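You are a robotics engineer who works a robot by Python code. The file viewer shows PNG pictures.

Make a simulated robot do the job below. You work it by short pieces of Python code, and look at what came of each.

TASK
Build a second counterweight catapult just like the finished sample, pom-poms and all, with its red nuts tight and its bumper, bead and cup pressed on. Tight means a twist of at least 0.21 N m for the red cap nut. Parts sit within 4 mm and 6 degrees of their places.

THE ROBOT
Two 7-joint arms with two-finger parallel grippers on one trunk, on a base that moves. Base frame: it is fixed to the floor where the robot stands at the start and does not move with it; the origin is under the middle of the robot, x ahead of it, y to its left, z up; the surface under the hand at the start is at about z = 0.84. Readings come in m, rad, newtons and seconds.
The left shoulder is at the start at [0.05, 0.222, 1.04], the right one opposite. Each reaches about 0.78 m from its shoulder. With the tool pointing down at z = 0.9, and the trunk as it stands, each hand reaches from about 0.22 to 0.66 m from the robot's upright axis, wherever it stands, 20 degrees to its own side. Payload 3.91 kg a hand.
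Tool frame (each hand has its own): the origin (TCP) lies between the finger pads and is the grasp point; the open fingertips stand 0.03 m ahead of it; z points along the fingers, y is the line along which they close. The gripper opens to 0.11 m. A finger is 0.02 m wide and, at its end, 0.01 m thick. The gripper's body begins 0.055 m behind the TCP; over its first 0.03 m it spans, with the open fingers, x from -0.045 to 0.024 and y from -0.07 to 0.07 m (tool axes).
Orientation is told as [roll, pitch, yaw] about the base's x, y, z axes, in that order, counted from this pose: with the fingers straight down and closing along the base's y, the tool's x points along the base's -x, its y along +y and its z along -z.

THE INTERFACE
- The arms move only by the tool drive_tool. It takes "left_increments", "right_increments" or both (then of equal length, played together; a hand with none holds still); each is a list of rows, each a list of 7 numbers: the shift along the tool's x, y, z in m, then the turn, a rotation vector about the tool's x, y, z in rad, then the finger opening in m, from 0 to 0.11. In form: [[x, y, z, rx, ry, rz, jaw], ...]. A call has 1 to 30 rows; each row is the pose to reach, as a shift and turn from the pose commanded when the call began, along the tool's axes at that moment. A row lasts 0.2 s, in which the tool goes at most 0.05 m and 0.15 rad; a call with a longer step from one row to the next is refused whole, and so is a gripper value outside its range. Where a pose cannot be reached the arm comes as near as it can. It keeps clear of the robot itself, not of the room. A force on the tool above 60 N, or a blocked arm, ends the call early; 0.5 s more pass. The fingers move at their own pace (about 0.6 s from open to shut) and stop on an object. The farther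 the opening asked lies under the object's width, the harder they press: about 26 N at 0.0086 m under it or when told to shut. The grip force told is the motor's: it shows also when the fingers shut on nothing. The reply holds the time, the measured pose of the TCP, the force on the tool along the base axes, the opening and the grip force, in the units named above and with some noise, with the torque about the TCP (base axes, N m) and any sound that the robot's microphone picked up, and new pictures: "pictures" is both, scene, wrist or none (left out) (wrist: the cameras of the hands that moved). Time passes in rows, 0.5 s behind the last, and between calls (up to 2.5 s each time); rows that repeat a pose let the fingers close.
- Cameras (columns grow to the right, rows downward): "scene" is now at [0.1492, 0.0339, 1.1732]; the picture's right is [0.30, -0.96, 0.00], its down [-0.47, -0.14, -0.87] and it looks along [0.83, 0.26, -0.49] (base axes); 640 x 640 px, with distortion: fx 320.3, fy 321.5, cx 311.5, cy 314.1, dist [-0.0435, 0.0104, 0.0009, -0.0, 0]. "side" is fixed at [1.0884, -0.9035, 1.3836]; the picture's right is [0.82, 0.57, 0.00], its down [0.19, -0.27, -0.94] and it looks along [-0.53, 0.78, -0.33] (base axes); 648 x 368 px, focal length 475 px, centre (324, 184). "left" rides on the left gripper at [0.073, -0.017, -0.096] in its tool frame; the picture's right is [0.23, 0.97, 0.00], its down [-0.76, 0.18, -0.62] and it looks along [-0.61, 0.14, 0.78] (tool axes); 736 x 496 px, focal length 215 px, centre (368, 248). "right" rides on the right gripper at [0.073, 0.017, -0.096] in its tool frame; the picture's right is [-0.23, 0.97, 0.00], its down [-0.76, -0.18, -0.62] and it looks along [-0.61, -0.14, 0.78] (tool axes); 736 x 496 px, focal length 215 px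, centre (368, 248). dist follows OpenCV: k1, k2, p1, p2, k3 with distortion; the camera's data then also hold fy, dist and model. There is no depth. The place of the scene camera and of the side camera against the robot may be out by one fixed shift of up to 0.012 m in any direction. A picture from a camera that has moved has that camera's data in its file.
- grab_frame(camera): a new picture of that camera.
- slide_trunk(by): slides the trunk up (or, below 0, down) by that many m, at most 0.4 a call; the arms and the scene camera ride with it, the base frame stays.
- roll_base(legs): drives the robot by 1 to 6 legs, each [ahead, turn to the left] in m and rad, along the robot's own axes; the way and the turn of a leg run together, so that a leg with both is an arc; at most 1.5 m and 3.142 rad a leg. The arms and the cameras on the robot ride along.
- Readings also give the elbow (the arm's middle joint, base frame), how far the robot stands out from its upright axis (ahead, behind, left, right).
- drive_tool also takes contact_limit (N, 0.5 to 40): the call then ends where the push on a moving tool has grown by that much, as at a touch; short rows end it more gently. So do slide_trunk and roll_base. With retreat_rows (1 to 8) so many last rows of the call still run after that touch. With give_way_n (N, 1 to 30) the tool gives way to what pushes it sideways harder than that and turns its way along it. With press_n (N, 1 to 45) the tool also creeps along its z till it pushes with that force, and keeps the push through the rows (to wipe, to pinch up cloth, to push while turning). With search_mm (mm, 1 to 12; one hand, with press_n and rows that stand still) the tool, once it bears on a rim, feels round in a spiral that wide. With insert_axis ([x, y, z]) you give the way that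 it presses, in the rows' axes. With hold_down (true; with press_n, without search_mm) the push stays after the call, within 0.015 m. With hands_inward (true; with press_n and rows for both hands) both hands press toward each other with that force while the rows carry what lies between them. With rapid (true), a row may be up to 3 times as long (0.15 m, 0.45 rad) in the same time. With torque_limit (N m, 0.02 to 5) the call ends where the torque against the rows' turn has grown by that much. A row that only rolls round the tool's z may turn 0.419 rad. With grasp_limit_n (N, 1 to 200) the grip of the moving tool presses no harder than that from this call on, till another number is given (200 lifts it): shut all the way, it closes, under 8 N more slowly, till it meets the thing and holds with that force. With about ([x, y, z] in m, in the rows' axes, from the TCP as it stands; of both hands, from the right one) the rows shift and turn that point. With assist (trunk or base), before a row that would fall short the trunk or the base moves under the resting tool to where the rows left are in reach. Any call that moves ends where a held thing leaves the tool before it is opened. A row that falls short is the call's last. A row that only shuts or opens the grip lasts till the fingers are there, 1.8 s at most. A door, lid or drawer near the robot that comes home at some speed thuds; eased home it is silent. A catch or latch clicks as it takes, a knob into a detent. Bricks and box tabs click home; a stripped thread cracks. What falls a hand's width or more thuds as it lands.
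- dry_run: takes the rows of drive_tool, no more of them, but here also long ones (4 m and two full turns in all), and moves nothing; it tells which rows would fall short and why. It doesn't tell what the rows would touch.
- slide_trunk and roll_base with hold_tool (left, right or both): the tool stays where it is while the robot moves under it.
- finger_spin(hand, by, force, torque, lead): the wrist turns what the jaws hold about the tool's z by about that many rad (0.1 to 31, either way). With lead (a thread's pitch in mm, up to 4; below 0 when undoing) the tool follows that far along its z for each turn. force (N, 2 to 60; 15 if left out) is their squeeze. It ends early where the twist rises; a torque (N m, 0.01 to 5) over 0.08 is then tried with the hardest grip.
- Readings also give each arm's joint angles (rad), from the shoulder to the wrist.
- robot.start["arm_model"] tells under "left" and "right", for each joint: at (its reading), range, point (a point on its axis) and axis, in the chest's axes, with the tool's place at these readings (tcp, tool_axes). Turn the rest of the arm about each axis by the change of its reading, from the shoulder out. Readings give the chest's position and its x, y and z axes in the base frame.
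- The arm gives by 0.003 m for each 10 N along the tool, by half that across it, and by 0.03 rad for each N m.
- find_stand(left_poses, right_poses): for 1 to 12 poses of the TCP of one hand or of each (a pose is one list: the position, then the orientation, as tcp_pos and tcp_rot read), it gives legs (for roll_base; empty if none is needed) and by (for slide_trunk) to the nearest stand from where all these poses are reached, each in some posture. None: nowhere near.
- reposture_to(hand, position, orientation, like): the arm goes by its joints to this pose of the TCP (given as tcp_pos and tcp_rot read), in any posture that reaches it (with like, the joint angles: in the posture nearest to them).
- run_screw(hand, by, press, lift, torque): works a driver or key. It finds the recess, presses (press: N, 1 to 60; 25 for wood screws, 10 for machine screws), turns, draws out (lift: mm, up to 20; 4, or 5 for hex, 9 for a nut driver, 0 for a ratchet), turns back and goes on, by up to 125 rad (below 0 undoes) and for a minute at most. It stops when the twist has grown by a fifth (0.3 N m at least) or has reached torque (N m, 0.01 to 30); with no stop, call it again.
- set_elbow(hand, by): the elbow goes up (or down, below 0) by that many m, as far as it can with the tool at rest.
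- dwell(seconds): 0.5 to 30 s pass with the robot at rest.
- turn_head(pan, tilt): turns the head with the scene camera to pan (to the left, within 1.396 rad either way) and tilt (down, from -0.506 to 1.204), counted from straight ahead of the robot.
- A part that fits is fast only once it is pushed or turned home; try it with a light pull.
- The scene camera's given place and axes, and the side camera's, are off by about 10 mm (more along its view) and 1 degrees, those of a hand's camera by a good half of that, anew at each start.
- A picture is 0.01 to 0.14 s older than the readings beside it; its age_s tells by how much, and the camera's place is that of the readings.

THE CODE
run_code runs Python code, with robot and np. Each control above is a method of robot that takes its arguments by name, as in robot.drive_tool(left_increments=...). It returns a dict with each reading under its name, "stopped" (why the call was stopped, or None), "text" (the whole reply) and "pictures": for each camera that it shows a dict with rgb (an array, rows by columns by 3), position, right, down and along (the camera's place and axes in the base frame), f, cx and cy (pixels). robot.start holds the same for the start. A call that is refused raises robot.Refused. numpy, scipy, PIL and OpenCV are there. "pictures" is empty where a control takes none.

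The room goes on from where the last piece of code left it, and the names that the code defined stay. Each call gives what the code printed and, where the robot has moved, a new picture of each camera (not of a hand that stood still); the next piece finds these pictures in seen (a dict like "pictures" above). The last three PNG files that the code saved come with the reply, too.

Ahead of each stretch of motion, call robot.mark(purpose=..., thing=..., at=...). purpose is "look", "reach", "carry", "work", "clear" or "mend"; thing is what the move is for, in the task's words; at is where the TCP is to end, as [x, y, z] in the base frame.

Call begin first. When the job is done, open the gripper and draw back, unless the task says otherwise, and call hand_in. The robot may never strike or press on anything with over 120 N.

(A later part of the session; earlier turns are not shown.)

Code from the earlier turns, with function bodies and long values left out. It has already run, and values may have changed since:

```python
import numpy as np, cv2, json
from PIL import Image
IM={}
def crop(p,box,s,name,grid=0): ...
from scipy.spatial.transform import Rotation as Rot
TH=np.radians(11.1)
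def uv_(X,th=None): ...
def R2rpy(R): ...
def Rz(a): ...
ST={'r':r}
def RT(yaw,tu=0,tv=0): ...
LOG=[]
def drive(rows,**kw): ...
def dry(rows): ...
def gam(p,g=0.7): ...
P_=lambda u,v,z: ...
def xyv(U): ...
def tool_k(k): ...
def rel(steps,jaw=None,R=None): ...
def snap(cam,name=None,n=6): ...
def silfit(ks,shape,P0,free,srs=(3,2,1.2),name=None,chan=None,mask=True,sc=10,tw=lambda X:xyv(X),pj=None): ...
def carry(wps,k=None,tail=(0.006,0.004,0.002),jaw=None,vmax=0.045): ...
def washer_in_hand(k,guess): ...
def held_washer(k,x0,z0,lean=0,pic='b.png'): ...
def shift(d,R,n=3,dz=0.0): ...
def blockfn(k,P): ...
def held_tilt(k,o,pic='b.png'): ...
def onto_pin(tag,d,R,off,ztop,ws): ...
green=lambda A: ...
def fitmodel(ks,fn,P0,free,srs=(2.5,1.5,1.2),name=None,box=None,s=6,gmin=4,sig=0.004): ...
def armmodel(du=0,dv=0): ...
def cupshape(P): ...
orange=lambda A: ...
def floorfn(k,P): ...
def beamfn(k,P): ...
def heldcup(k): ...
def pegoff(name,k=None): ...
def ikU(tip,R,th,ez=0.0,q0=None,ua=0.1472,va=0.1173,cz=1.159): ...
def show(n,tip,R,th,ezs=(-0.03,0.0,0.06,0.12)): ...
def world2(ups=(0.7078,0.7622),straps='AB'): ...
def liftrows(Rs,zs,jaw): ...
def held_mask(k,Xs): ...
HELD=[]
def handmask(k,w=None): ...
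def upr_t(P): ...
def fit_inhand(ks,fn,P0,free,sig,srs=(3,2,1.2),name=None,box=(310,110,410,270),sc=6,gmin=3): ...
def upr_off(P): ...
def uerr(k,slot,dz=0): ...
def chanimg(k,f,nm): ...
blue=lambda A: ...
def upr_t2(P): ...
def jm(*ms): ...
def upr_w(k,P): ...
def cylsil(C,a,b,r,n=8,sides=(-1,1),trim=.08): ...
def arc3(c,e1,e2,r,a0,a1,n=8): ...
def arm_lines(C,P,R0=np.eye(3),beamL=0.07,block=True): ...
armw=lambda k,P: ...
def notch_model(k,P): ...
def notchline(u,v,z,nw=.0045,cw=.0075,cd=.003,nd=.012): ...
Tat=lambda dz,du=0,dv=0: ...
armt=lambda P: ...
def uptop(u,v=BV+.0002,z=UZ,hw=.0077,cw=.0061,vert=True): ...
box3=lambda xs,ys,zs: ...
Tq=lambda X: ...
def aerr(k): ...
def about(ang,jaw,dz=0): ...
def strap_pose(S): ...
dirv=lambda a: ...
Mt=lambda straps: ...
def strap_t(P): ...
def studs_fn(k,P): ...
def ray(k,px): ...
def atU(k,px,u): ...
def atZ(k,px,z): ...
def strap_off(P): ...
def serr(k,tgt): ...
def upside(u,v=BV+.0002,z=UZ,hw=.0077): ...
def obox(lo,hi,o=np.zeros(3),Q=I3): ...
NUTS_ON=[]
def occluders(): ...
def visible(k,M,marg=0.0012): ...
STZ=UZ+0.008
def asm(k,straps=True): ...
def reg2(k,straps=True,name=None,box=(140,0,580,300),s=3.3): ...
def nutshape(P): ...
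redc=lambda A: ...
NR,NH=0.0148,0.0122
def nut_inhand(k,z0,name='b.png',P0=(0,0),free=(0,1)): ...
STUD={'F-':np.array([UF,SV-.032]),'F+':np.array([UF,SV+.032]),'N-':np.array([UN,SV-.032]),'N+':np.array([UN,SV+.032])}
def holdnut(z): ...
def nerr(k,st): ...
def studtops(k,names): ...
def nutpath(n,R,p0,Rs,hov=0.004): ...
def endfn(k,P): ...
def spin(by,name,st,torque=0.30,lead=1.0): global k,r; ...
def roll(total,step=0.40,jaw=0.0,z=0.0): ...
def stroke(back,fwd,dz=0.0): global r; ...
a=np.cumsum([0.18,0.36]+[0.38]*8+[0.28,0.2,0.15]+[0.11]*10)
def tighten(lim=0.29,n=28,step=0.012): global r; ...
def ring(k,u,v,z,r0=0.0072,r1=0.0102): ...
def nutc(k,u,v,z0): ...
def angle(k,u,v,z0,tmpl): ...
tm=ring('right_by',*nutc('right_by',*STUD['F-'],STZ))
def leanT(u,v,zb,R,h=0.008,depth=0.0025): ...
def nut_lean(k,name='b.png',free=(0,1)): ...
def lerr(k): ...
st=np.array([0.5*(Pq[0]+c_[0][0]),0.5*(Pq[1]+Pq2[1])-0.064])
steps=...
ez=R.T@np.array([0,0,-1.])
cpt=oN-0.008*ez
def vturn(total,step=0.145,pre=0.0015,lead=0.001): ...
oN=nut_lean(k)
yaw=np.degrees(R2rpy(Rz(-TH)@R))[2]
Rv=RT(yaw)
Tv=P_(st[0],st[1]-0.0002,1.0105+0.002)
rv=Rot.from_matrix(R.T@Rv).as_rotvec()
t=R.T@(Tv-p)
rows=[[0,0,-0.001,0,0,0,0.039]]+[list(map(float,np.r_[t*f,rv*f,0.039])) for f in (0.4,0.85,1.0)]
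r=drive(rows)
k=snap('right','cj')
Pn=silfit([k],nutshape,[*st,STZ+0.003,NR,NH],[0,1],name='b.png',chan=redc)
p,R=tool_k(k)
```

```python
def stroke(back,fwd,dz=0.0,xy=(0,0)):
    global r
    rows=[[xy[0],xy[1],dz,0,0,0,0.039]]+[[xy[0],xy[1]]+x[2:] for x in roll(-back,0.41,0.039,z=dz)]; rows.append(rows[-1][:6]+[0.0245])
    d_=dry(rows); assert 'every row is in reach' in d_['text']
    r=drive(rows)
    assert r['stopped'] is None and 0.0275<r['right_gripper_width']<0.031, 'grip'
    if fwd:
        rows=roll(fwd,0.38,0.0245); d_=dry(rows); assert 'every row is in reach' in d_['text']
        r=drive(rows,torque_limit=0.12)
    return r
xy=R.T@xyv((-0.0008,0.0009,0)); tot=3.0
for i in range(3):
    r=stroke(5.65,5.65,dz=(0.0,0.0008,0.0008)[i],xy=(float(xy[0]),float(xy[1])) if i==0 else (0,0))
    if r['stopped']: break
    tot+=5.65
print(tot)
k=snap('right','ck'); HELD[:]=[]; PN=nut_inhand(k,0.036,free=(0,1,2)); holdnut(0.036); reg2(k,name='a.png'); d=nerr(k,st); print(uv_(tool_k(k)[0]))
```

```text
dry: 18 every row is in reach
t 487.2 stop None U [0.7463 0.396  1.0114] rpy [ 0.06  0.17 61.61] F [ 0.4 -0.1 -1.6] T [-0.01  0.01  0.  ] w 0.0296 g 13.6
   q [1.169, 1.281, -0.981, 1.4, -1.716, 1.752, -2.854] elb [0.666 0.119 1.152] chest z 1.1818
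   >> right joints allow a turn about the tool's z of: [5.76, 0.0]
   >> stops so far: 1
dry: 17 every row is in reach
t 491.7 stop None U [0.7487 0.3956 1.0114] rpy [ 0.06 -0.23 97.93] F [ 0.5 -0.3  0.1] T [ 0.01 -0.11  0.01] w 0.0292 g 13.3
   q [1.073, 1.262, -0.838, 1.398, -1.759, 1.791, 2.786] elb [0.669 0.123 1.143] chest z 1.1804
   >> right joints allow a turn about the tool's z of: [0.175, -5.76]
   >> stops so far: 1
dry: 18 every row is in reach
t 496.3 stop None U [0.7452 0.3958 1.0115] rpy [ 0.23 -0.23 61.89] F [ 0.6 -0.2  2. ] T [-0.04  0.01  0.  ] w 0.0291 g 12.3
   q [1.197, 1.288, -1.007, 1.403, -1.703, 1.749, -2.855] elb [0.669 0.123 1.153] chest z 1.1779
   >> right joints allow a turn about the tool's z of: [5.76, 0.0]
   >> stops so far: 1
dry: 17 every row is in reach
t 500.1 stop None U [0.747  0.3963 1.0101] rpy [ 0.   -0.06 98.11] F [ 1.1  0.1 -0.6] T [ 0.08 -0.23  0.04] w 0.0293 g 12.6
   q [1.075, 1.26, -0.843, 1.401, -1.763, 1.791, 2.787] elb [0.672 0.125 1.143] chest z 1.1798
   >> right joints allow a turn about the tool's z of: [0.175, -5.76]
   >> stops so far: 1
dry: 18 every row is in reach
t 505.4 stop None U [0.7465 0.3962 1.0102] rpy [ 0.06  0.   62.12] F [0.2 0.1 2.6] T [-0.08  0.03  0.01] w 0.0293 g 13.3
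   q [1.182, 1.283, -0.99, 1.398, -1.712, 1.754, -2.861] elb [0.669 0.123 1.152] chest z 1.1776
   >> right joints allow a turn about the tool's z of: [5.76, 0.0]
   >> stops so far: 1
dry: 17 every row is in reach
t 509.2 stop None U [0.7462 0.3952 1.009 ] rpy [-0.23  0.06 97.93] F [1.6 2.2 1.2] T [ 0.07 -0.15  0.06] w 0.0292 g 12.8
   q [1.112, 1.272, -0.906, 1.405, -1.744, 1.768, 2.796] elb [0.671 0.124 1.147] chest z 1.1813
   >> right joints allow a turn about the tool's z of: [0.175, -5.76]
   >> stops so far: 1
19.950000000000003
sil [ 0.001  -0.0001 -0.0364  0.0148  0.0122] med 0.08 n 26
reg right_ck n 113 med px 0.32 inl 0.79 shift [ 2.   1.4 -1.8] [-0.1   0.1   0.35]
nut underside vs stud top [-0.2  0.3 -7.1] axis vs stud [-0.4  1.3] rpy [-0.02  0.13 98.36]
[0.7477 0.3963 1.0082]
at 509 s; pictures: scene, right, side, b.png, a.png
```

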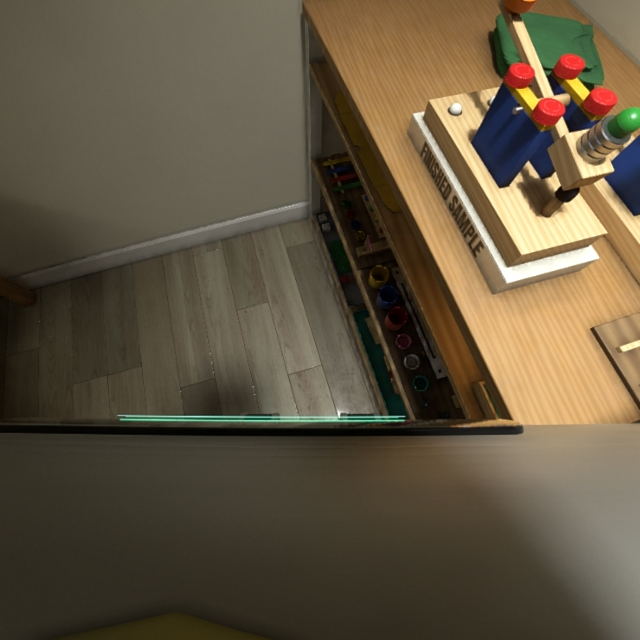

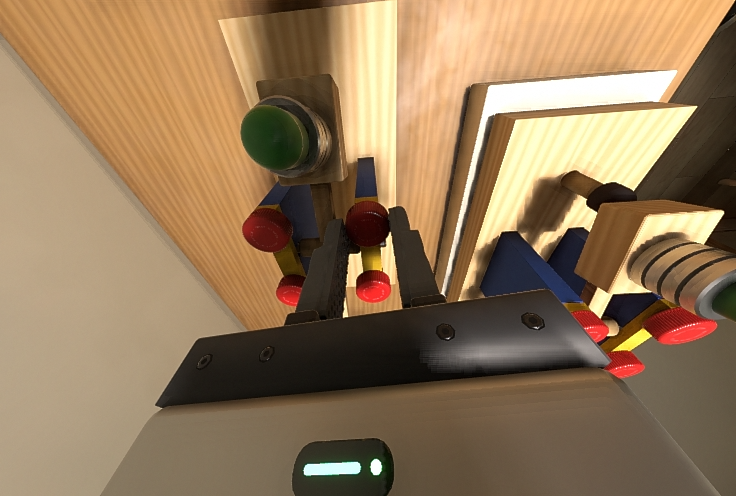

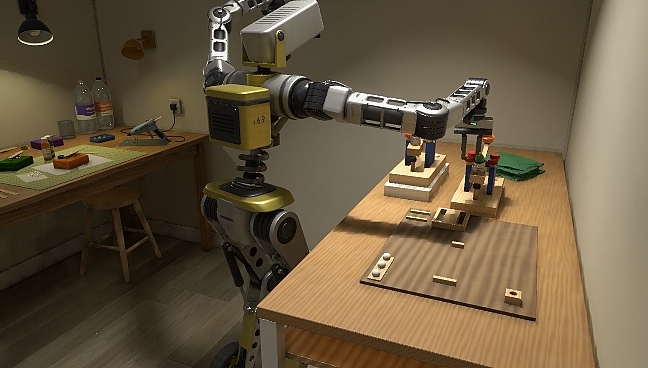

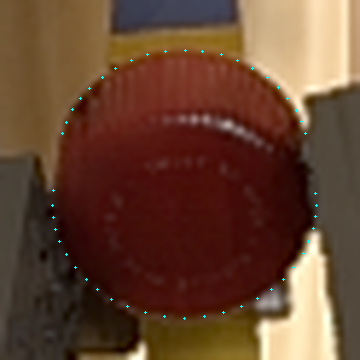

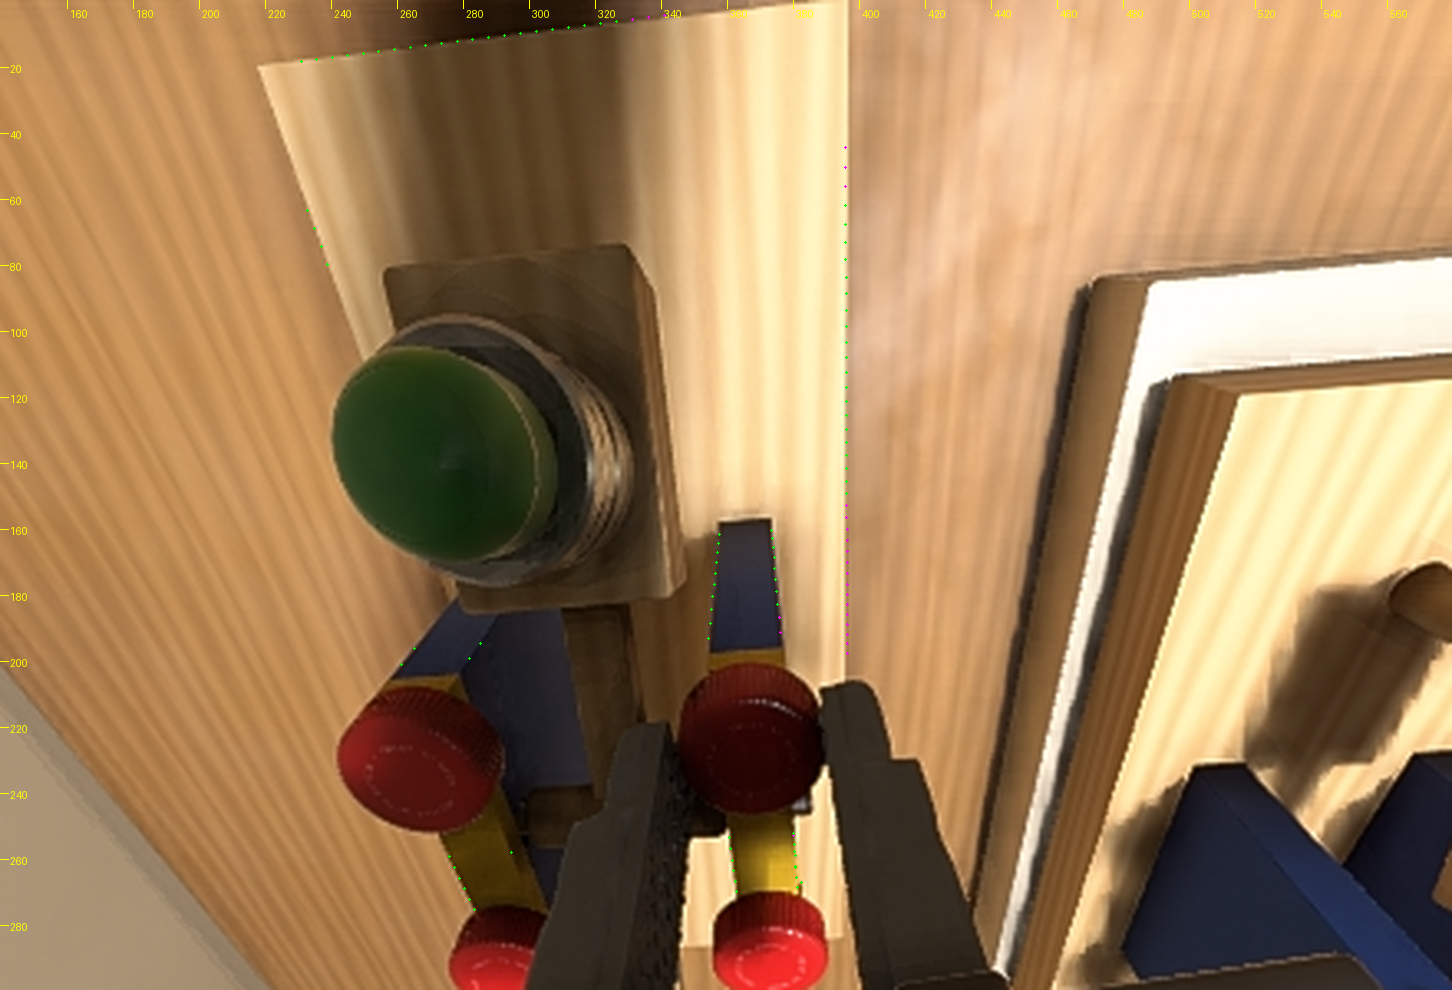

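```python
p,R=tool_k(k); xy=R.T@xyv((0.0009,-0.0008,0))
r=stroke(5.62,0,dz=0.0,xy=(float(xy[0]),float(xy[1])))
rows=[[0,0,0,0,0,float(x),0.0245] for x in a]
q0=r['right_joint angles'][6]
d_=dry(rows); assert 'every row is in reach' in d_['text']
r=drive(rows,torque_limit=0.10)
print('turned',r['right_joint angles'][6]-q0)
if r['stopped'] and 'torque' in r['stopped'] and r['right_joint angles'][6]-q0>4.6:
    q0=r['right_joint angles'][6]
    rows=[[0,0,0,0,0,0,0.0]]+[[0,0,0,0,0,float(x),0.0] for x in list(np.arange(1,14)*0.025)+[0.325]*3]
    d_=dry(rows); assert 'every row is in reach' in d_['text']
    r=drive(rows,torque_limit=0.38); print('turned',r['right_joint angles'][6]-q0)
k=snap('right','cl'); HELD[:]=[]; PN=nut_inhand(k,0.036,free=(0,1,2)); holdnut(0.036); reg2(k,name='a.png'); d=nerr(k,st); HELD[:]=[]
print('before',angle('right_ch',*st,0.9752,tm),'after',angle(k,*st,STZ,tm))
```

```text
dry: 18 every row is in reach
t 513.4 stop None U [0.7484 0.3964 1.01  ] rpy [ 0.11 -0.11 60.29] F [0.3 0.1 0.1] T [ 0.02 -0.04  0.03] w 0.029 g 12.7
   q [1.157, 1.281, -0.965, 1.395, -1.721, 1.751, -2.836] elb [0.67  0.119 1.147] chest z 1.1813
   >> right joints allow a turn about the tool's z of: [5.76, -0.175]
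   >> stops so far: 1
dry: 23 every row is in reach
t 518.5 stop stopped in row 23 (right hand): the torque grew by the amount asked; the commanded pose is now the measured one U [0.7477 0.3958 1.0089] rpy [  0.    -0.17 122.63] F [-0.4 -0.8 -0.6] T [-0.   -0.02 -0.06] w 0.0289 g 12.6
   q [1.021, 1.251, -0.789, 1.398, -1.78, 1.787, 2.347] elb [0.667 0.124 1.14 ] chest z 1.1836
   >> right joints allow a turn about the tool's z of: [0.698, -5.236]
   >> stops so far: 1
   >> stopped in row 23 (right hand): the torque grew by the amount asked; the commanded pose is now the measured one
turned 5.183
dry: 17 every row is in reach
t 523.5 stop None U [0.7473 0.3961 1.0087] rpy [  0.    -0.06 104.81] F [-0.2  0.7 -0.4] T [ 0.   -0.03  0.18] w 0.0286 g 25.7
   q [1.012, 1.248, -0.775, 1.398, -1.787, 1.792, 2.662] elb [0.668 0.124 1.141] chest z 1.1836
   >> right joints allow a turn about the tool's z of: [0.349, -5.585]
   >> stops so far: 1
turned 0.31499999999999995
sil [ 0.0008  0.0001 -0.0367  0.0148  0.0122] med 0.08 n 25
reg right_cl n 106 med px 0.17 inl 0.99 shift [ 0.4 -1.5 -2.4] [-0.14  0.07  0.21]
nut underside vs stud top [ 0.  -0.9 -7.1] axis vs stud [-0.1 -0.1] rpy [  0.07   0.05 105.01]
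before (np.float64(58.2), 0.68) after (np.float64(49.7), 0.73)
at 524 s; pictures: scene, right, side, b.png, a.png
```

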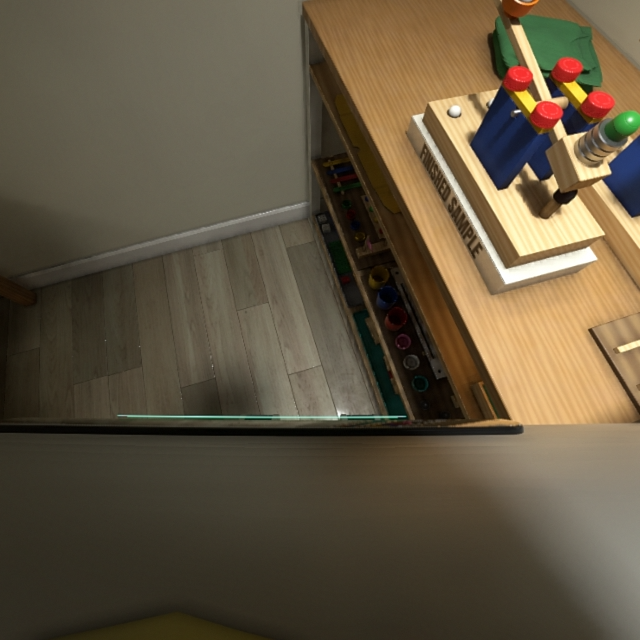

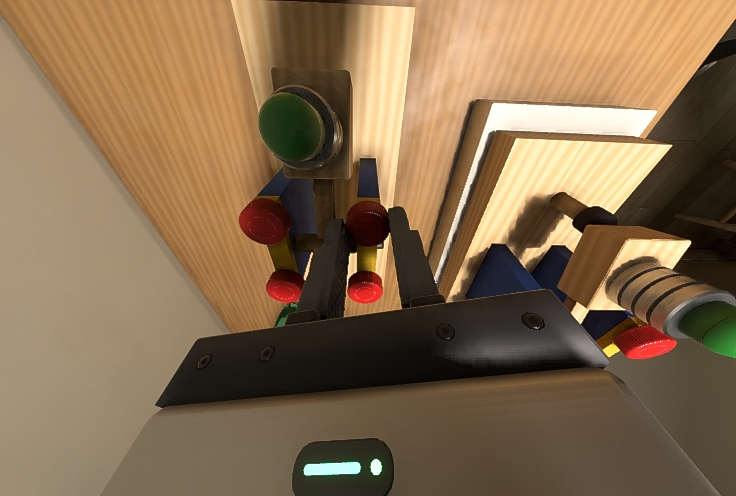

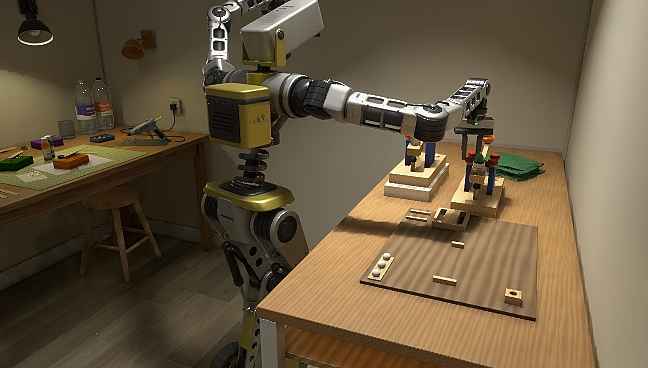

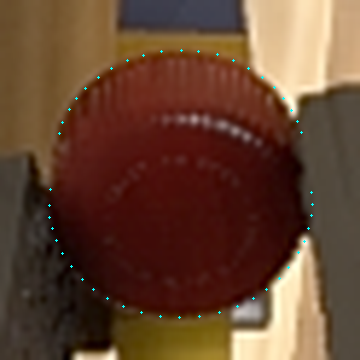

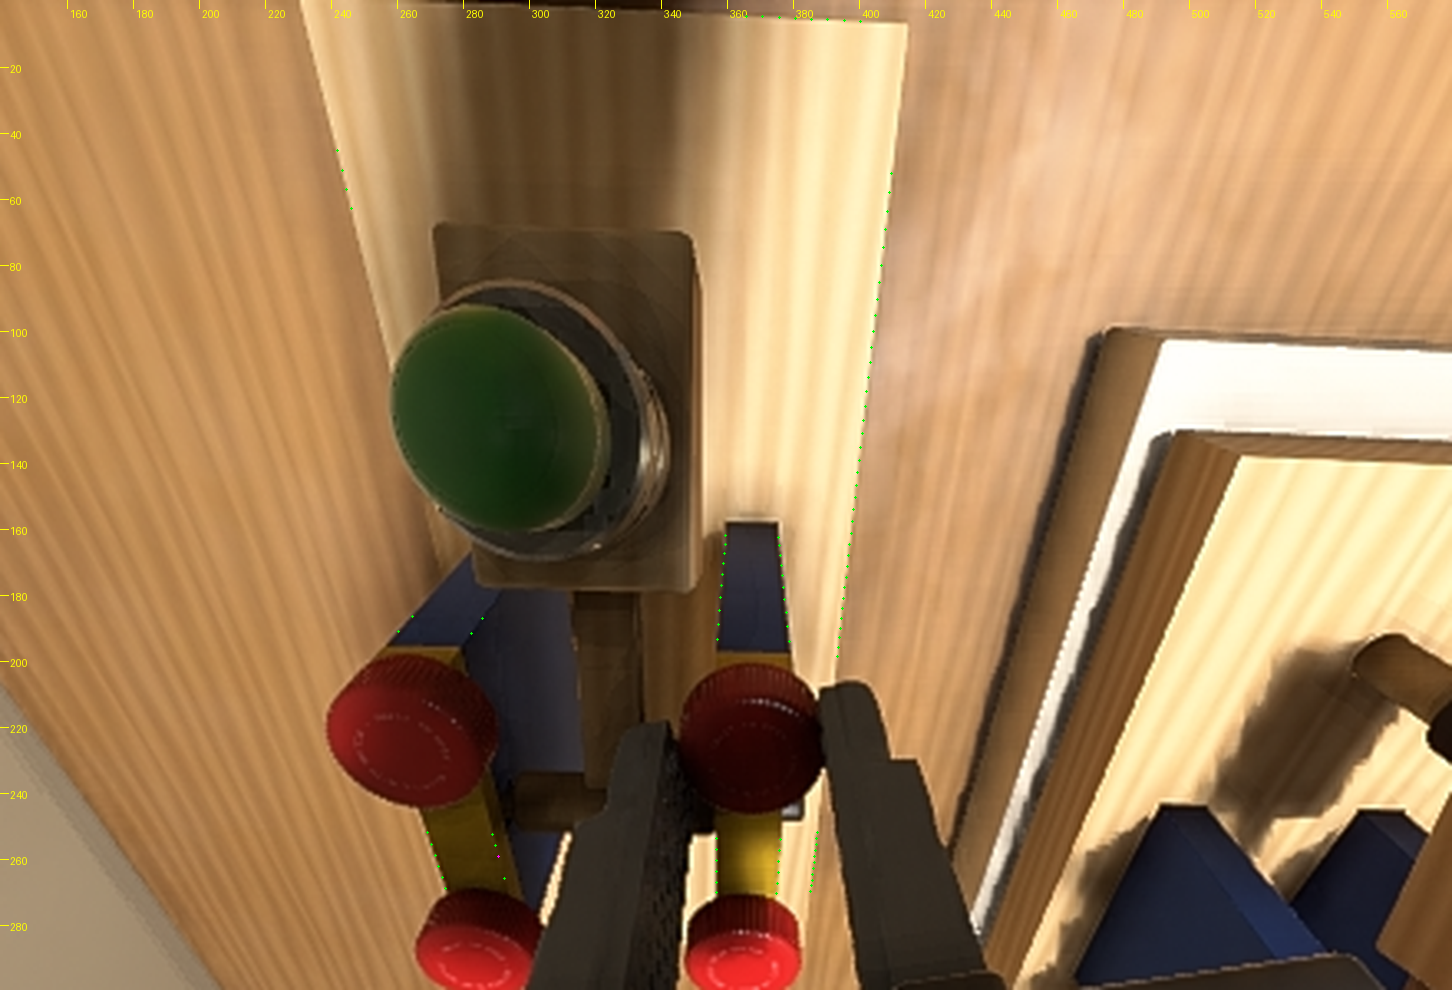

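```python
q0=ST['r']['right_joint angles'][6]
r=drive([[0,0,0,0,0,a_,0.0] for a_ in (0.025,0.05,0.075,0.10,0.125,0.125,0.125)],torque_limit=0.22)
print('turned',round(r['right_joint angles'][6]-q0,3))
k=snap('right','cm'); holdnut(0.036); reg2(k); HELD[:]=[]
print(angle(k,*st,STZ,tm))
```

```text
t 526.2 stop None U [0.7472 0.3961 1.0088] rpy [ 0.06 -0.06 98.05] F [0.2 1.5 0.5] T [ 0.08 -0.07  0.27] w 0.0286 g 25.4
   q [1.007, 1.248, -0.768, 1.401, -1.789, 1.794, 2.784] elb [0.668 0.124 1.141] chest z 1.1836
   >> right joints allow a turn about the tool's z of: [0.175, -5.76]
   >> stops so far: 1
turned 0.122
reg right_cm n 116 med px 0.11 inl 1.0 shift [-0.2 -0.8 -0.9] [-0.12  0.01  0.1 ]
(np.float64(43.2), 0.76)
at 526 s; pictures: scene, right, side
```

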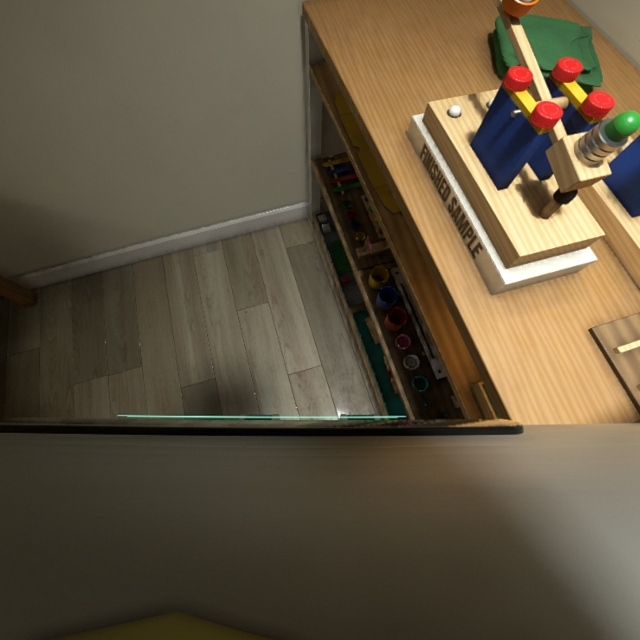

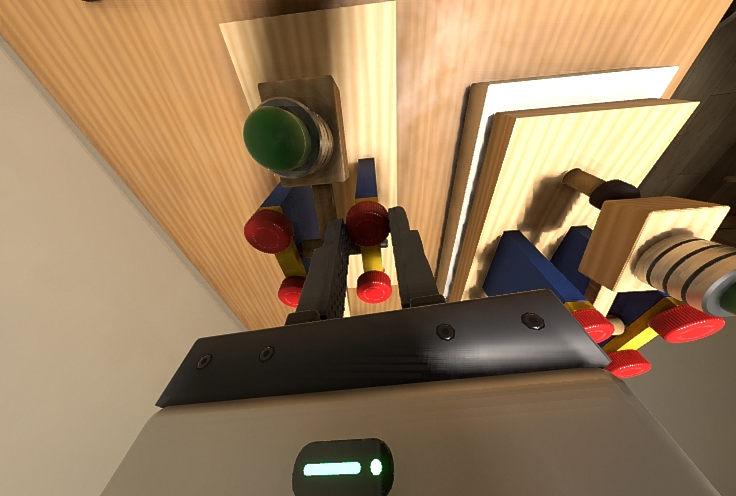

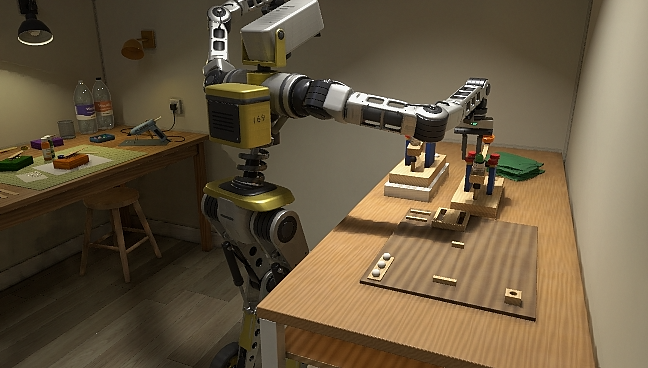

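```python
g=robot.grab_frame(camera='side'); print([x for x in g.keys()]); 
T=[]
for kk in ['scene0','scene3','scene4','scene_k5','scene_l','side0']:
    T.append(np.array(Image.fromarray(IM[kk]['rgb']).resize((480,480))))
Image.fromarray(np.vstack([np.hstack(T[:3]),np.hstack(T[3:])])).save('a.png')
print(len(LOG),[ (i,list(x['pictures'].keys())) for i,x in enumerate(LOG) if x.get('pictures')][:10])
```

```text
['stopped', 'text', 'taken', 'pictures']
135 [(57, ['scene'])]
at 526 s; pictures: a.png
```

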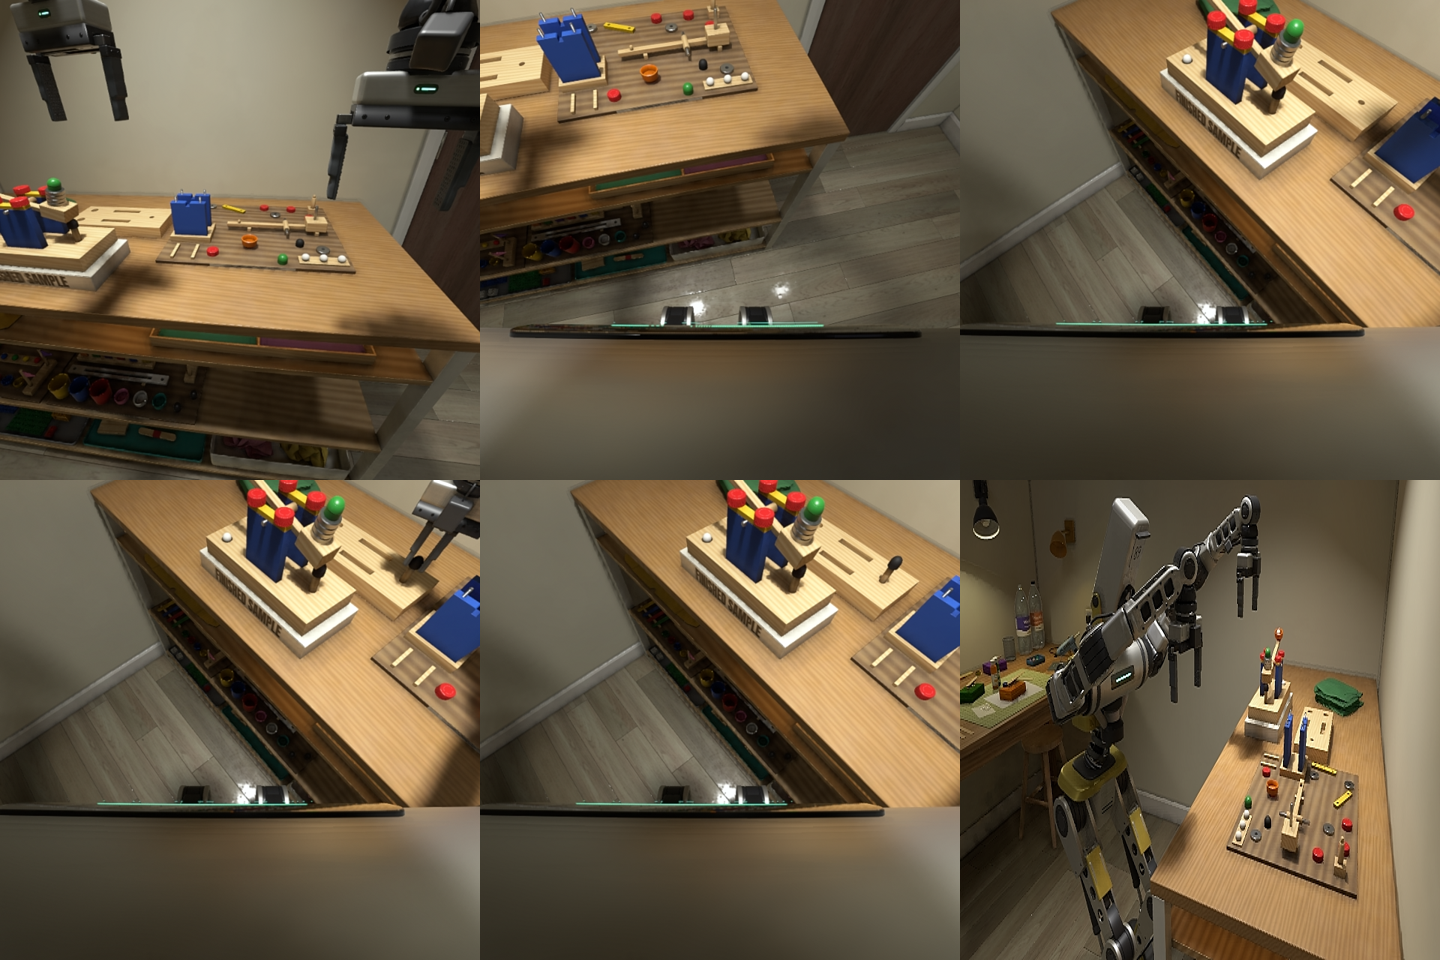

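```python
ks=snap('side','cn',8); kc=snap('scene','cn',6); kr=snap('right','cn',6)
crop(IM[ks],(0,0,648,368),2,'a.png',40)
crop(IM[kc],(0,0,640,640),1.5,'b.png',40)
crop(IM[kr],(0,0,736,496),1.7,'c.png',40)
print([k for k in IM if not k.startswith('right')])
```

```text
['scene0', 'left0', 'side0', 'scene1', 'scene2', 'scene3', 'left3', 'side3', 'scene4', 'left_b', 'scene_k5', 'scene_l', 'side_z', 'scene_scene_aa', 'side_side_aa', 'side_aj', 'scene_aj', 'side_ar', 'side_as', 'side_bf', 'side_bh', 'side_bi', 'side_bp', 'side_bq', 'side_cn', 'scene_cn']
at 526 s; pictures: a.png, b.png, c.png
```

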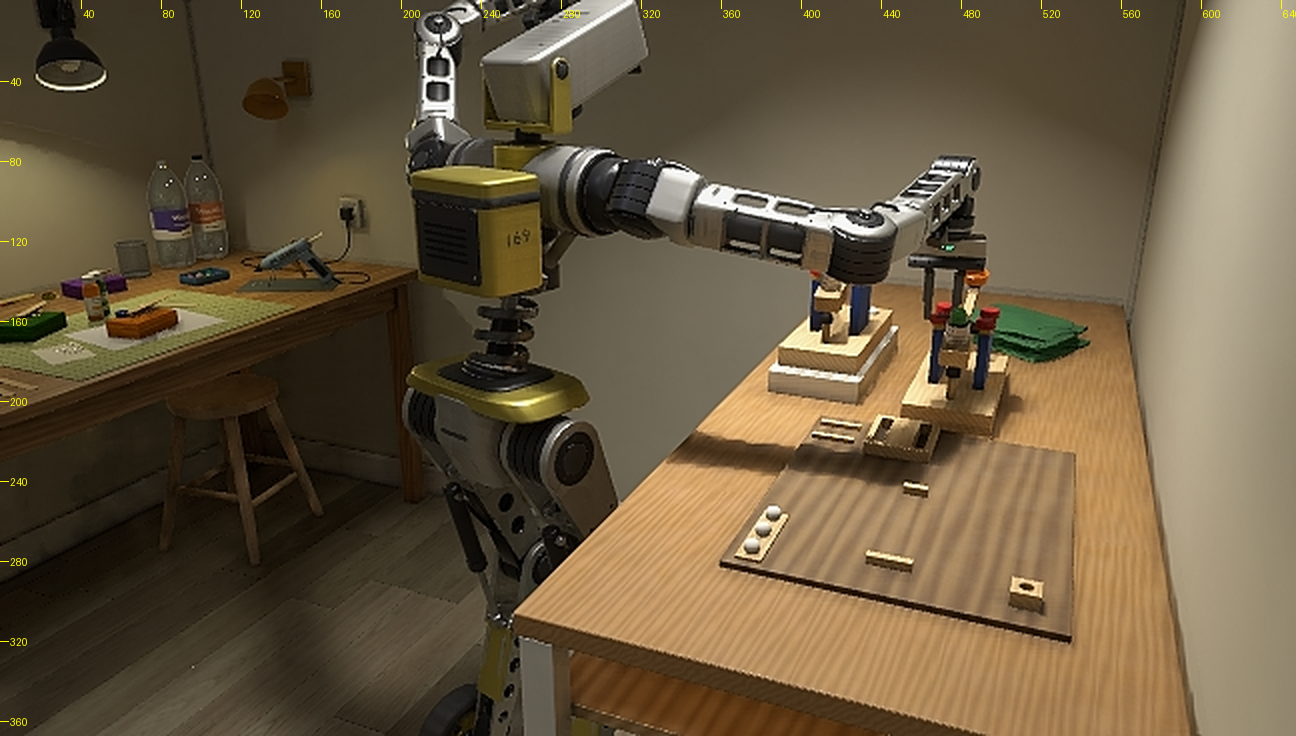

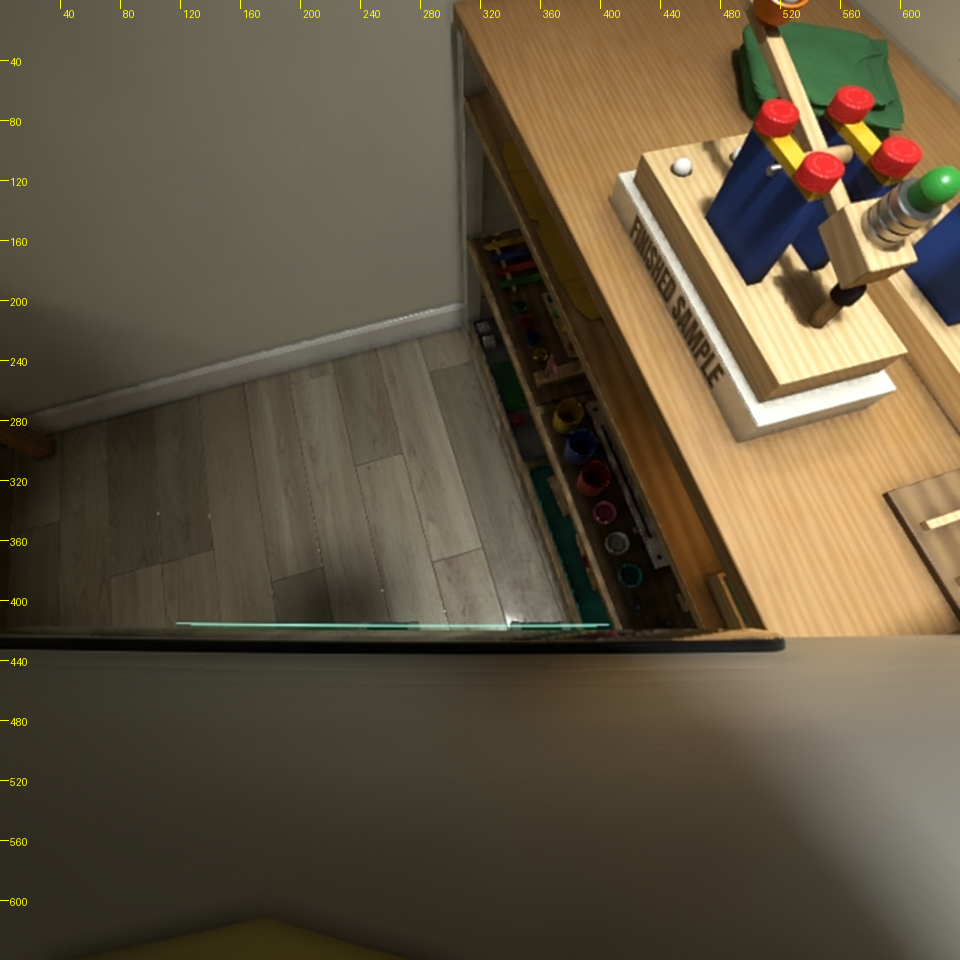

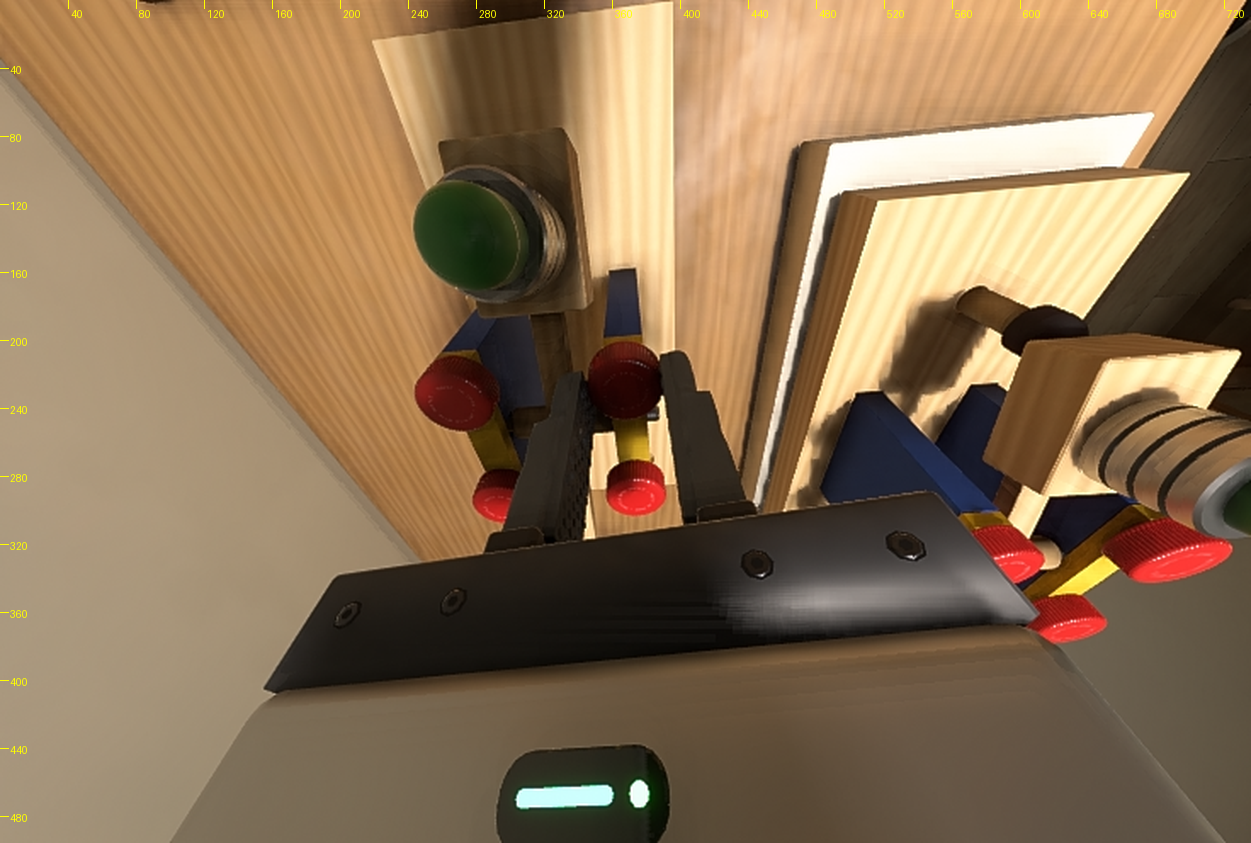

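```python
T=[crop(gam(IM[k],.7),(0,0,640,640),0.8,None) for k in ['scene0','scene1','scene2']]
T2=[crop(gam(IM[k],.7),(0,0,640,640),0.8,None) for k in ['scene3','scene4','scene_k5']]
T3=[crop(gam(IM[k],.7),(0,0,640,640),0.8,None) for k in ['scene_l','scene_scene_aa','scene_aj']]
Image.fromarray(np.vstack([np.hstack([np.array(i) for i in t]) for t in (T,T2,T3)])).save('a.png')
S=[k for k in IM if k.startswith('side')]
rows=[]
for i in range(0,12,3):
    t=[np.array(crop(gam(IM[k],.7),(200,0,560,300),1.5,None)) for k in S[i:i+3]]
    while len(t)<3: t.append(np.zeros_like(t[0]))
    rows.append(np.hstack(t))
Image.fromarray(np.vstack(rows)).save('b.png'); print(S)
```

```text
['side0', 'side3', 'side_z', 'side_side_aa', 'side_aj', 'side_ar', 'side_as', 'side_bf', 'side_bh', 'side_bi', 'side_bp', 'side_bq', 'side_cn']
at 526 s; pictures: a.png, b.png
```

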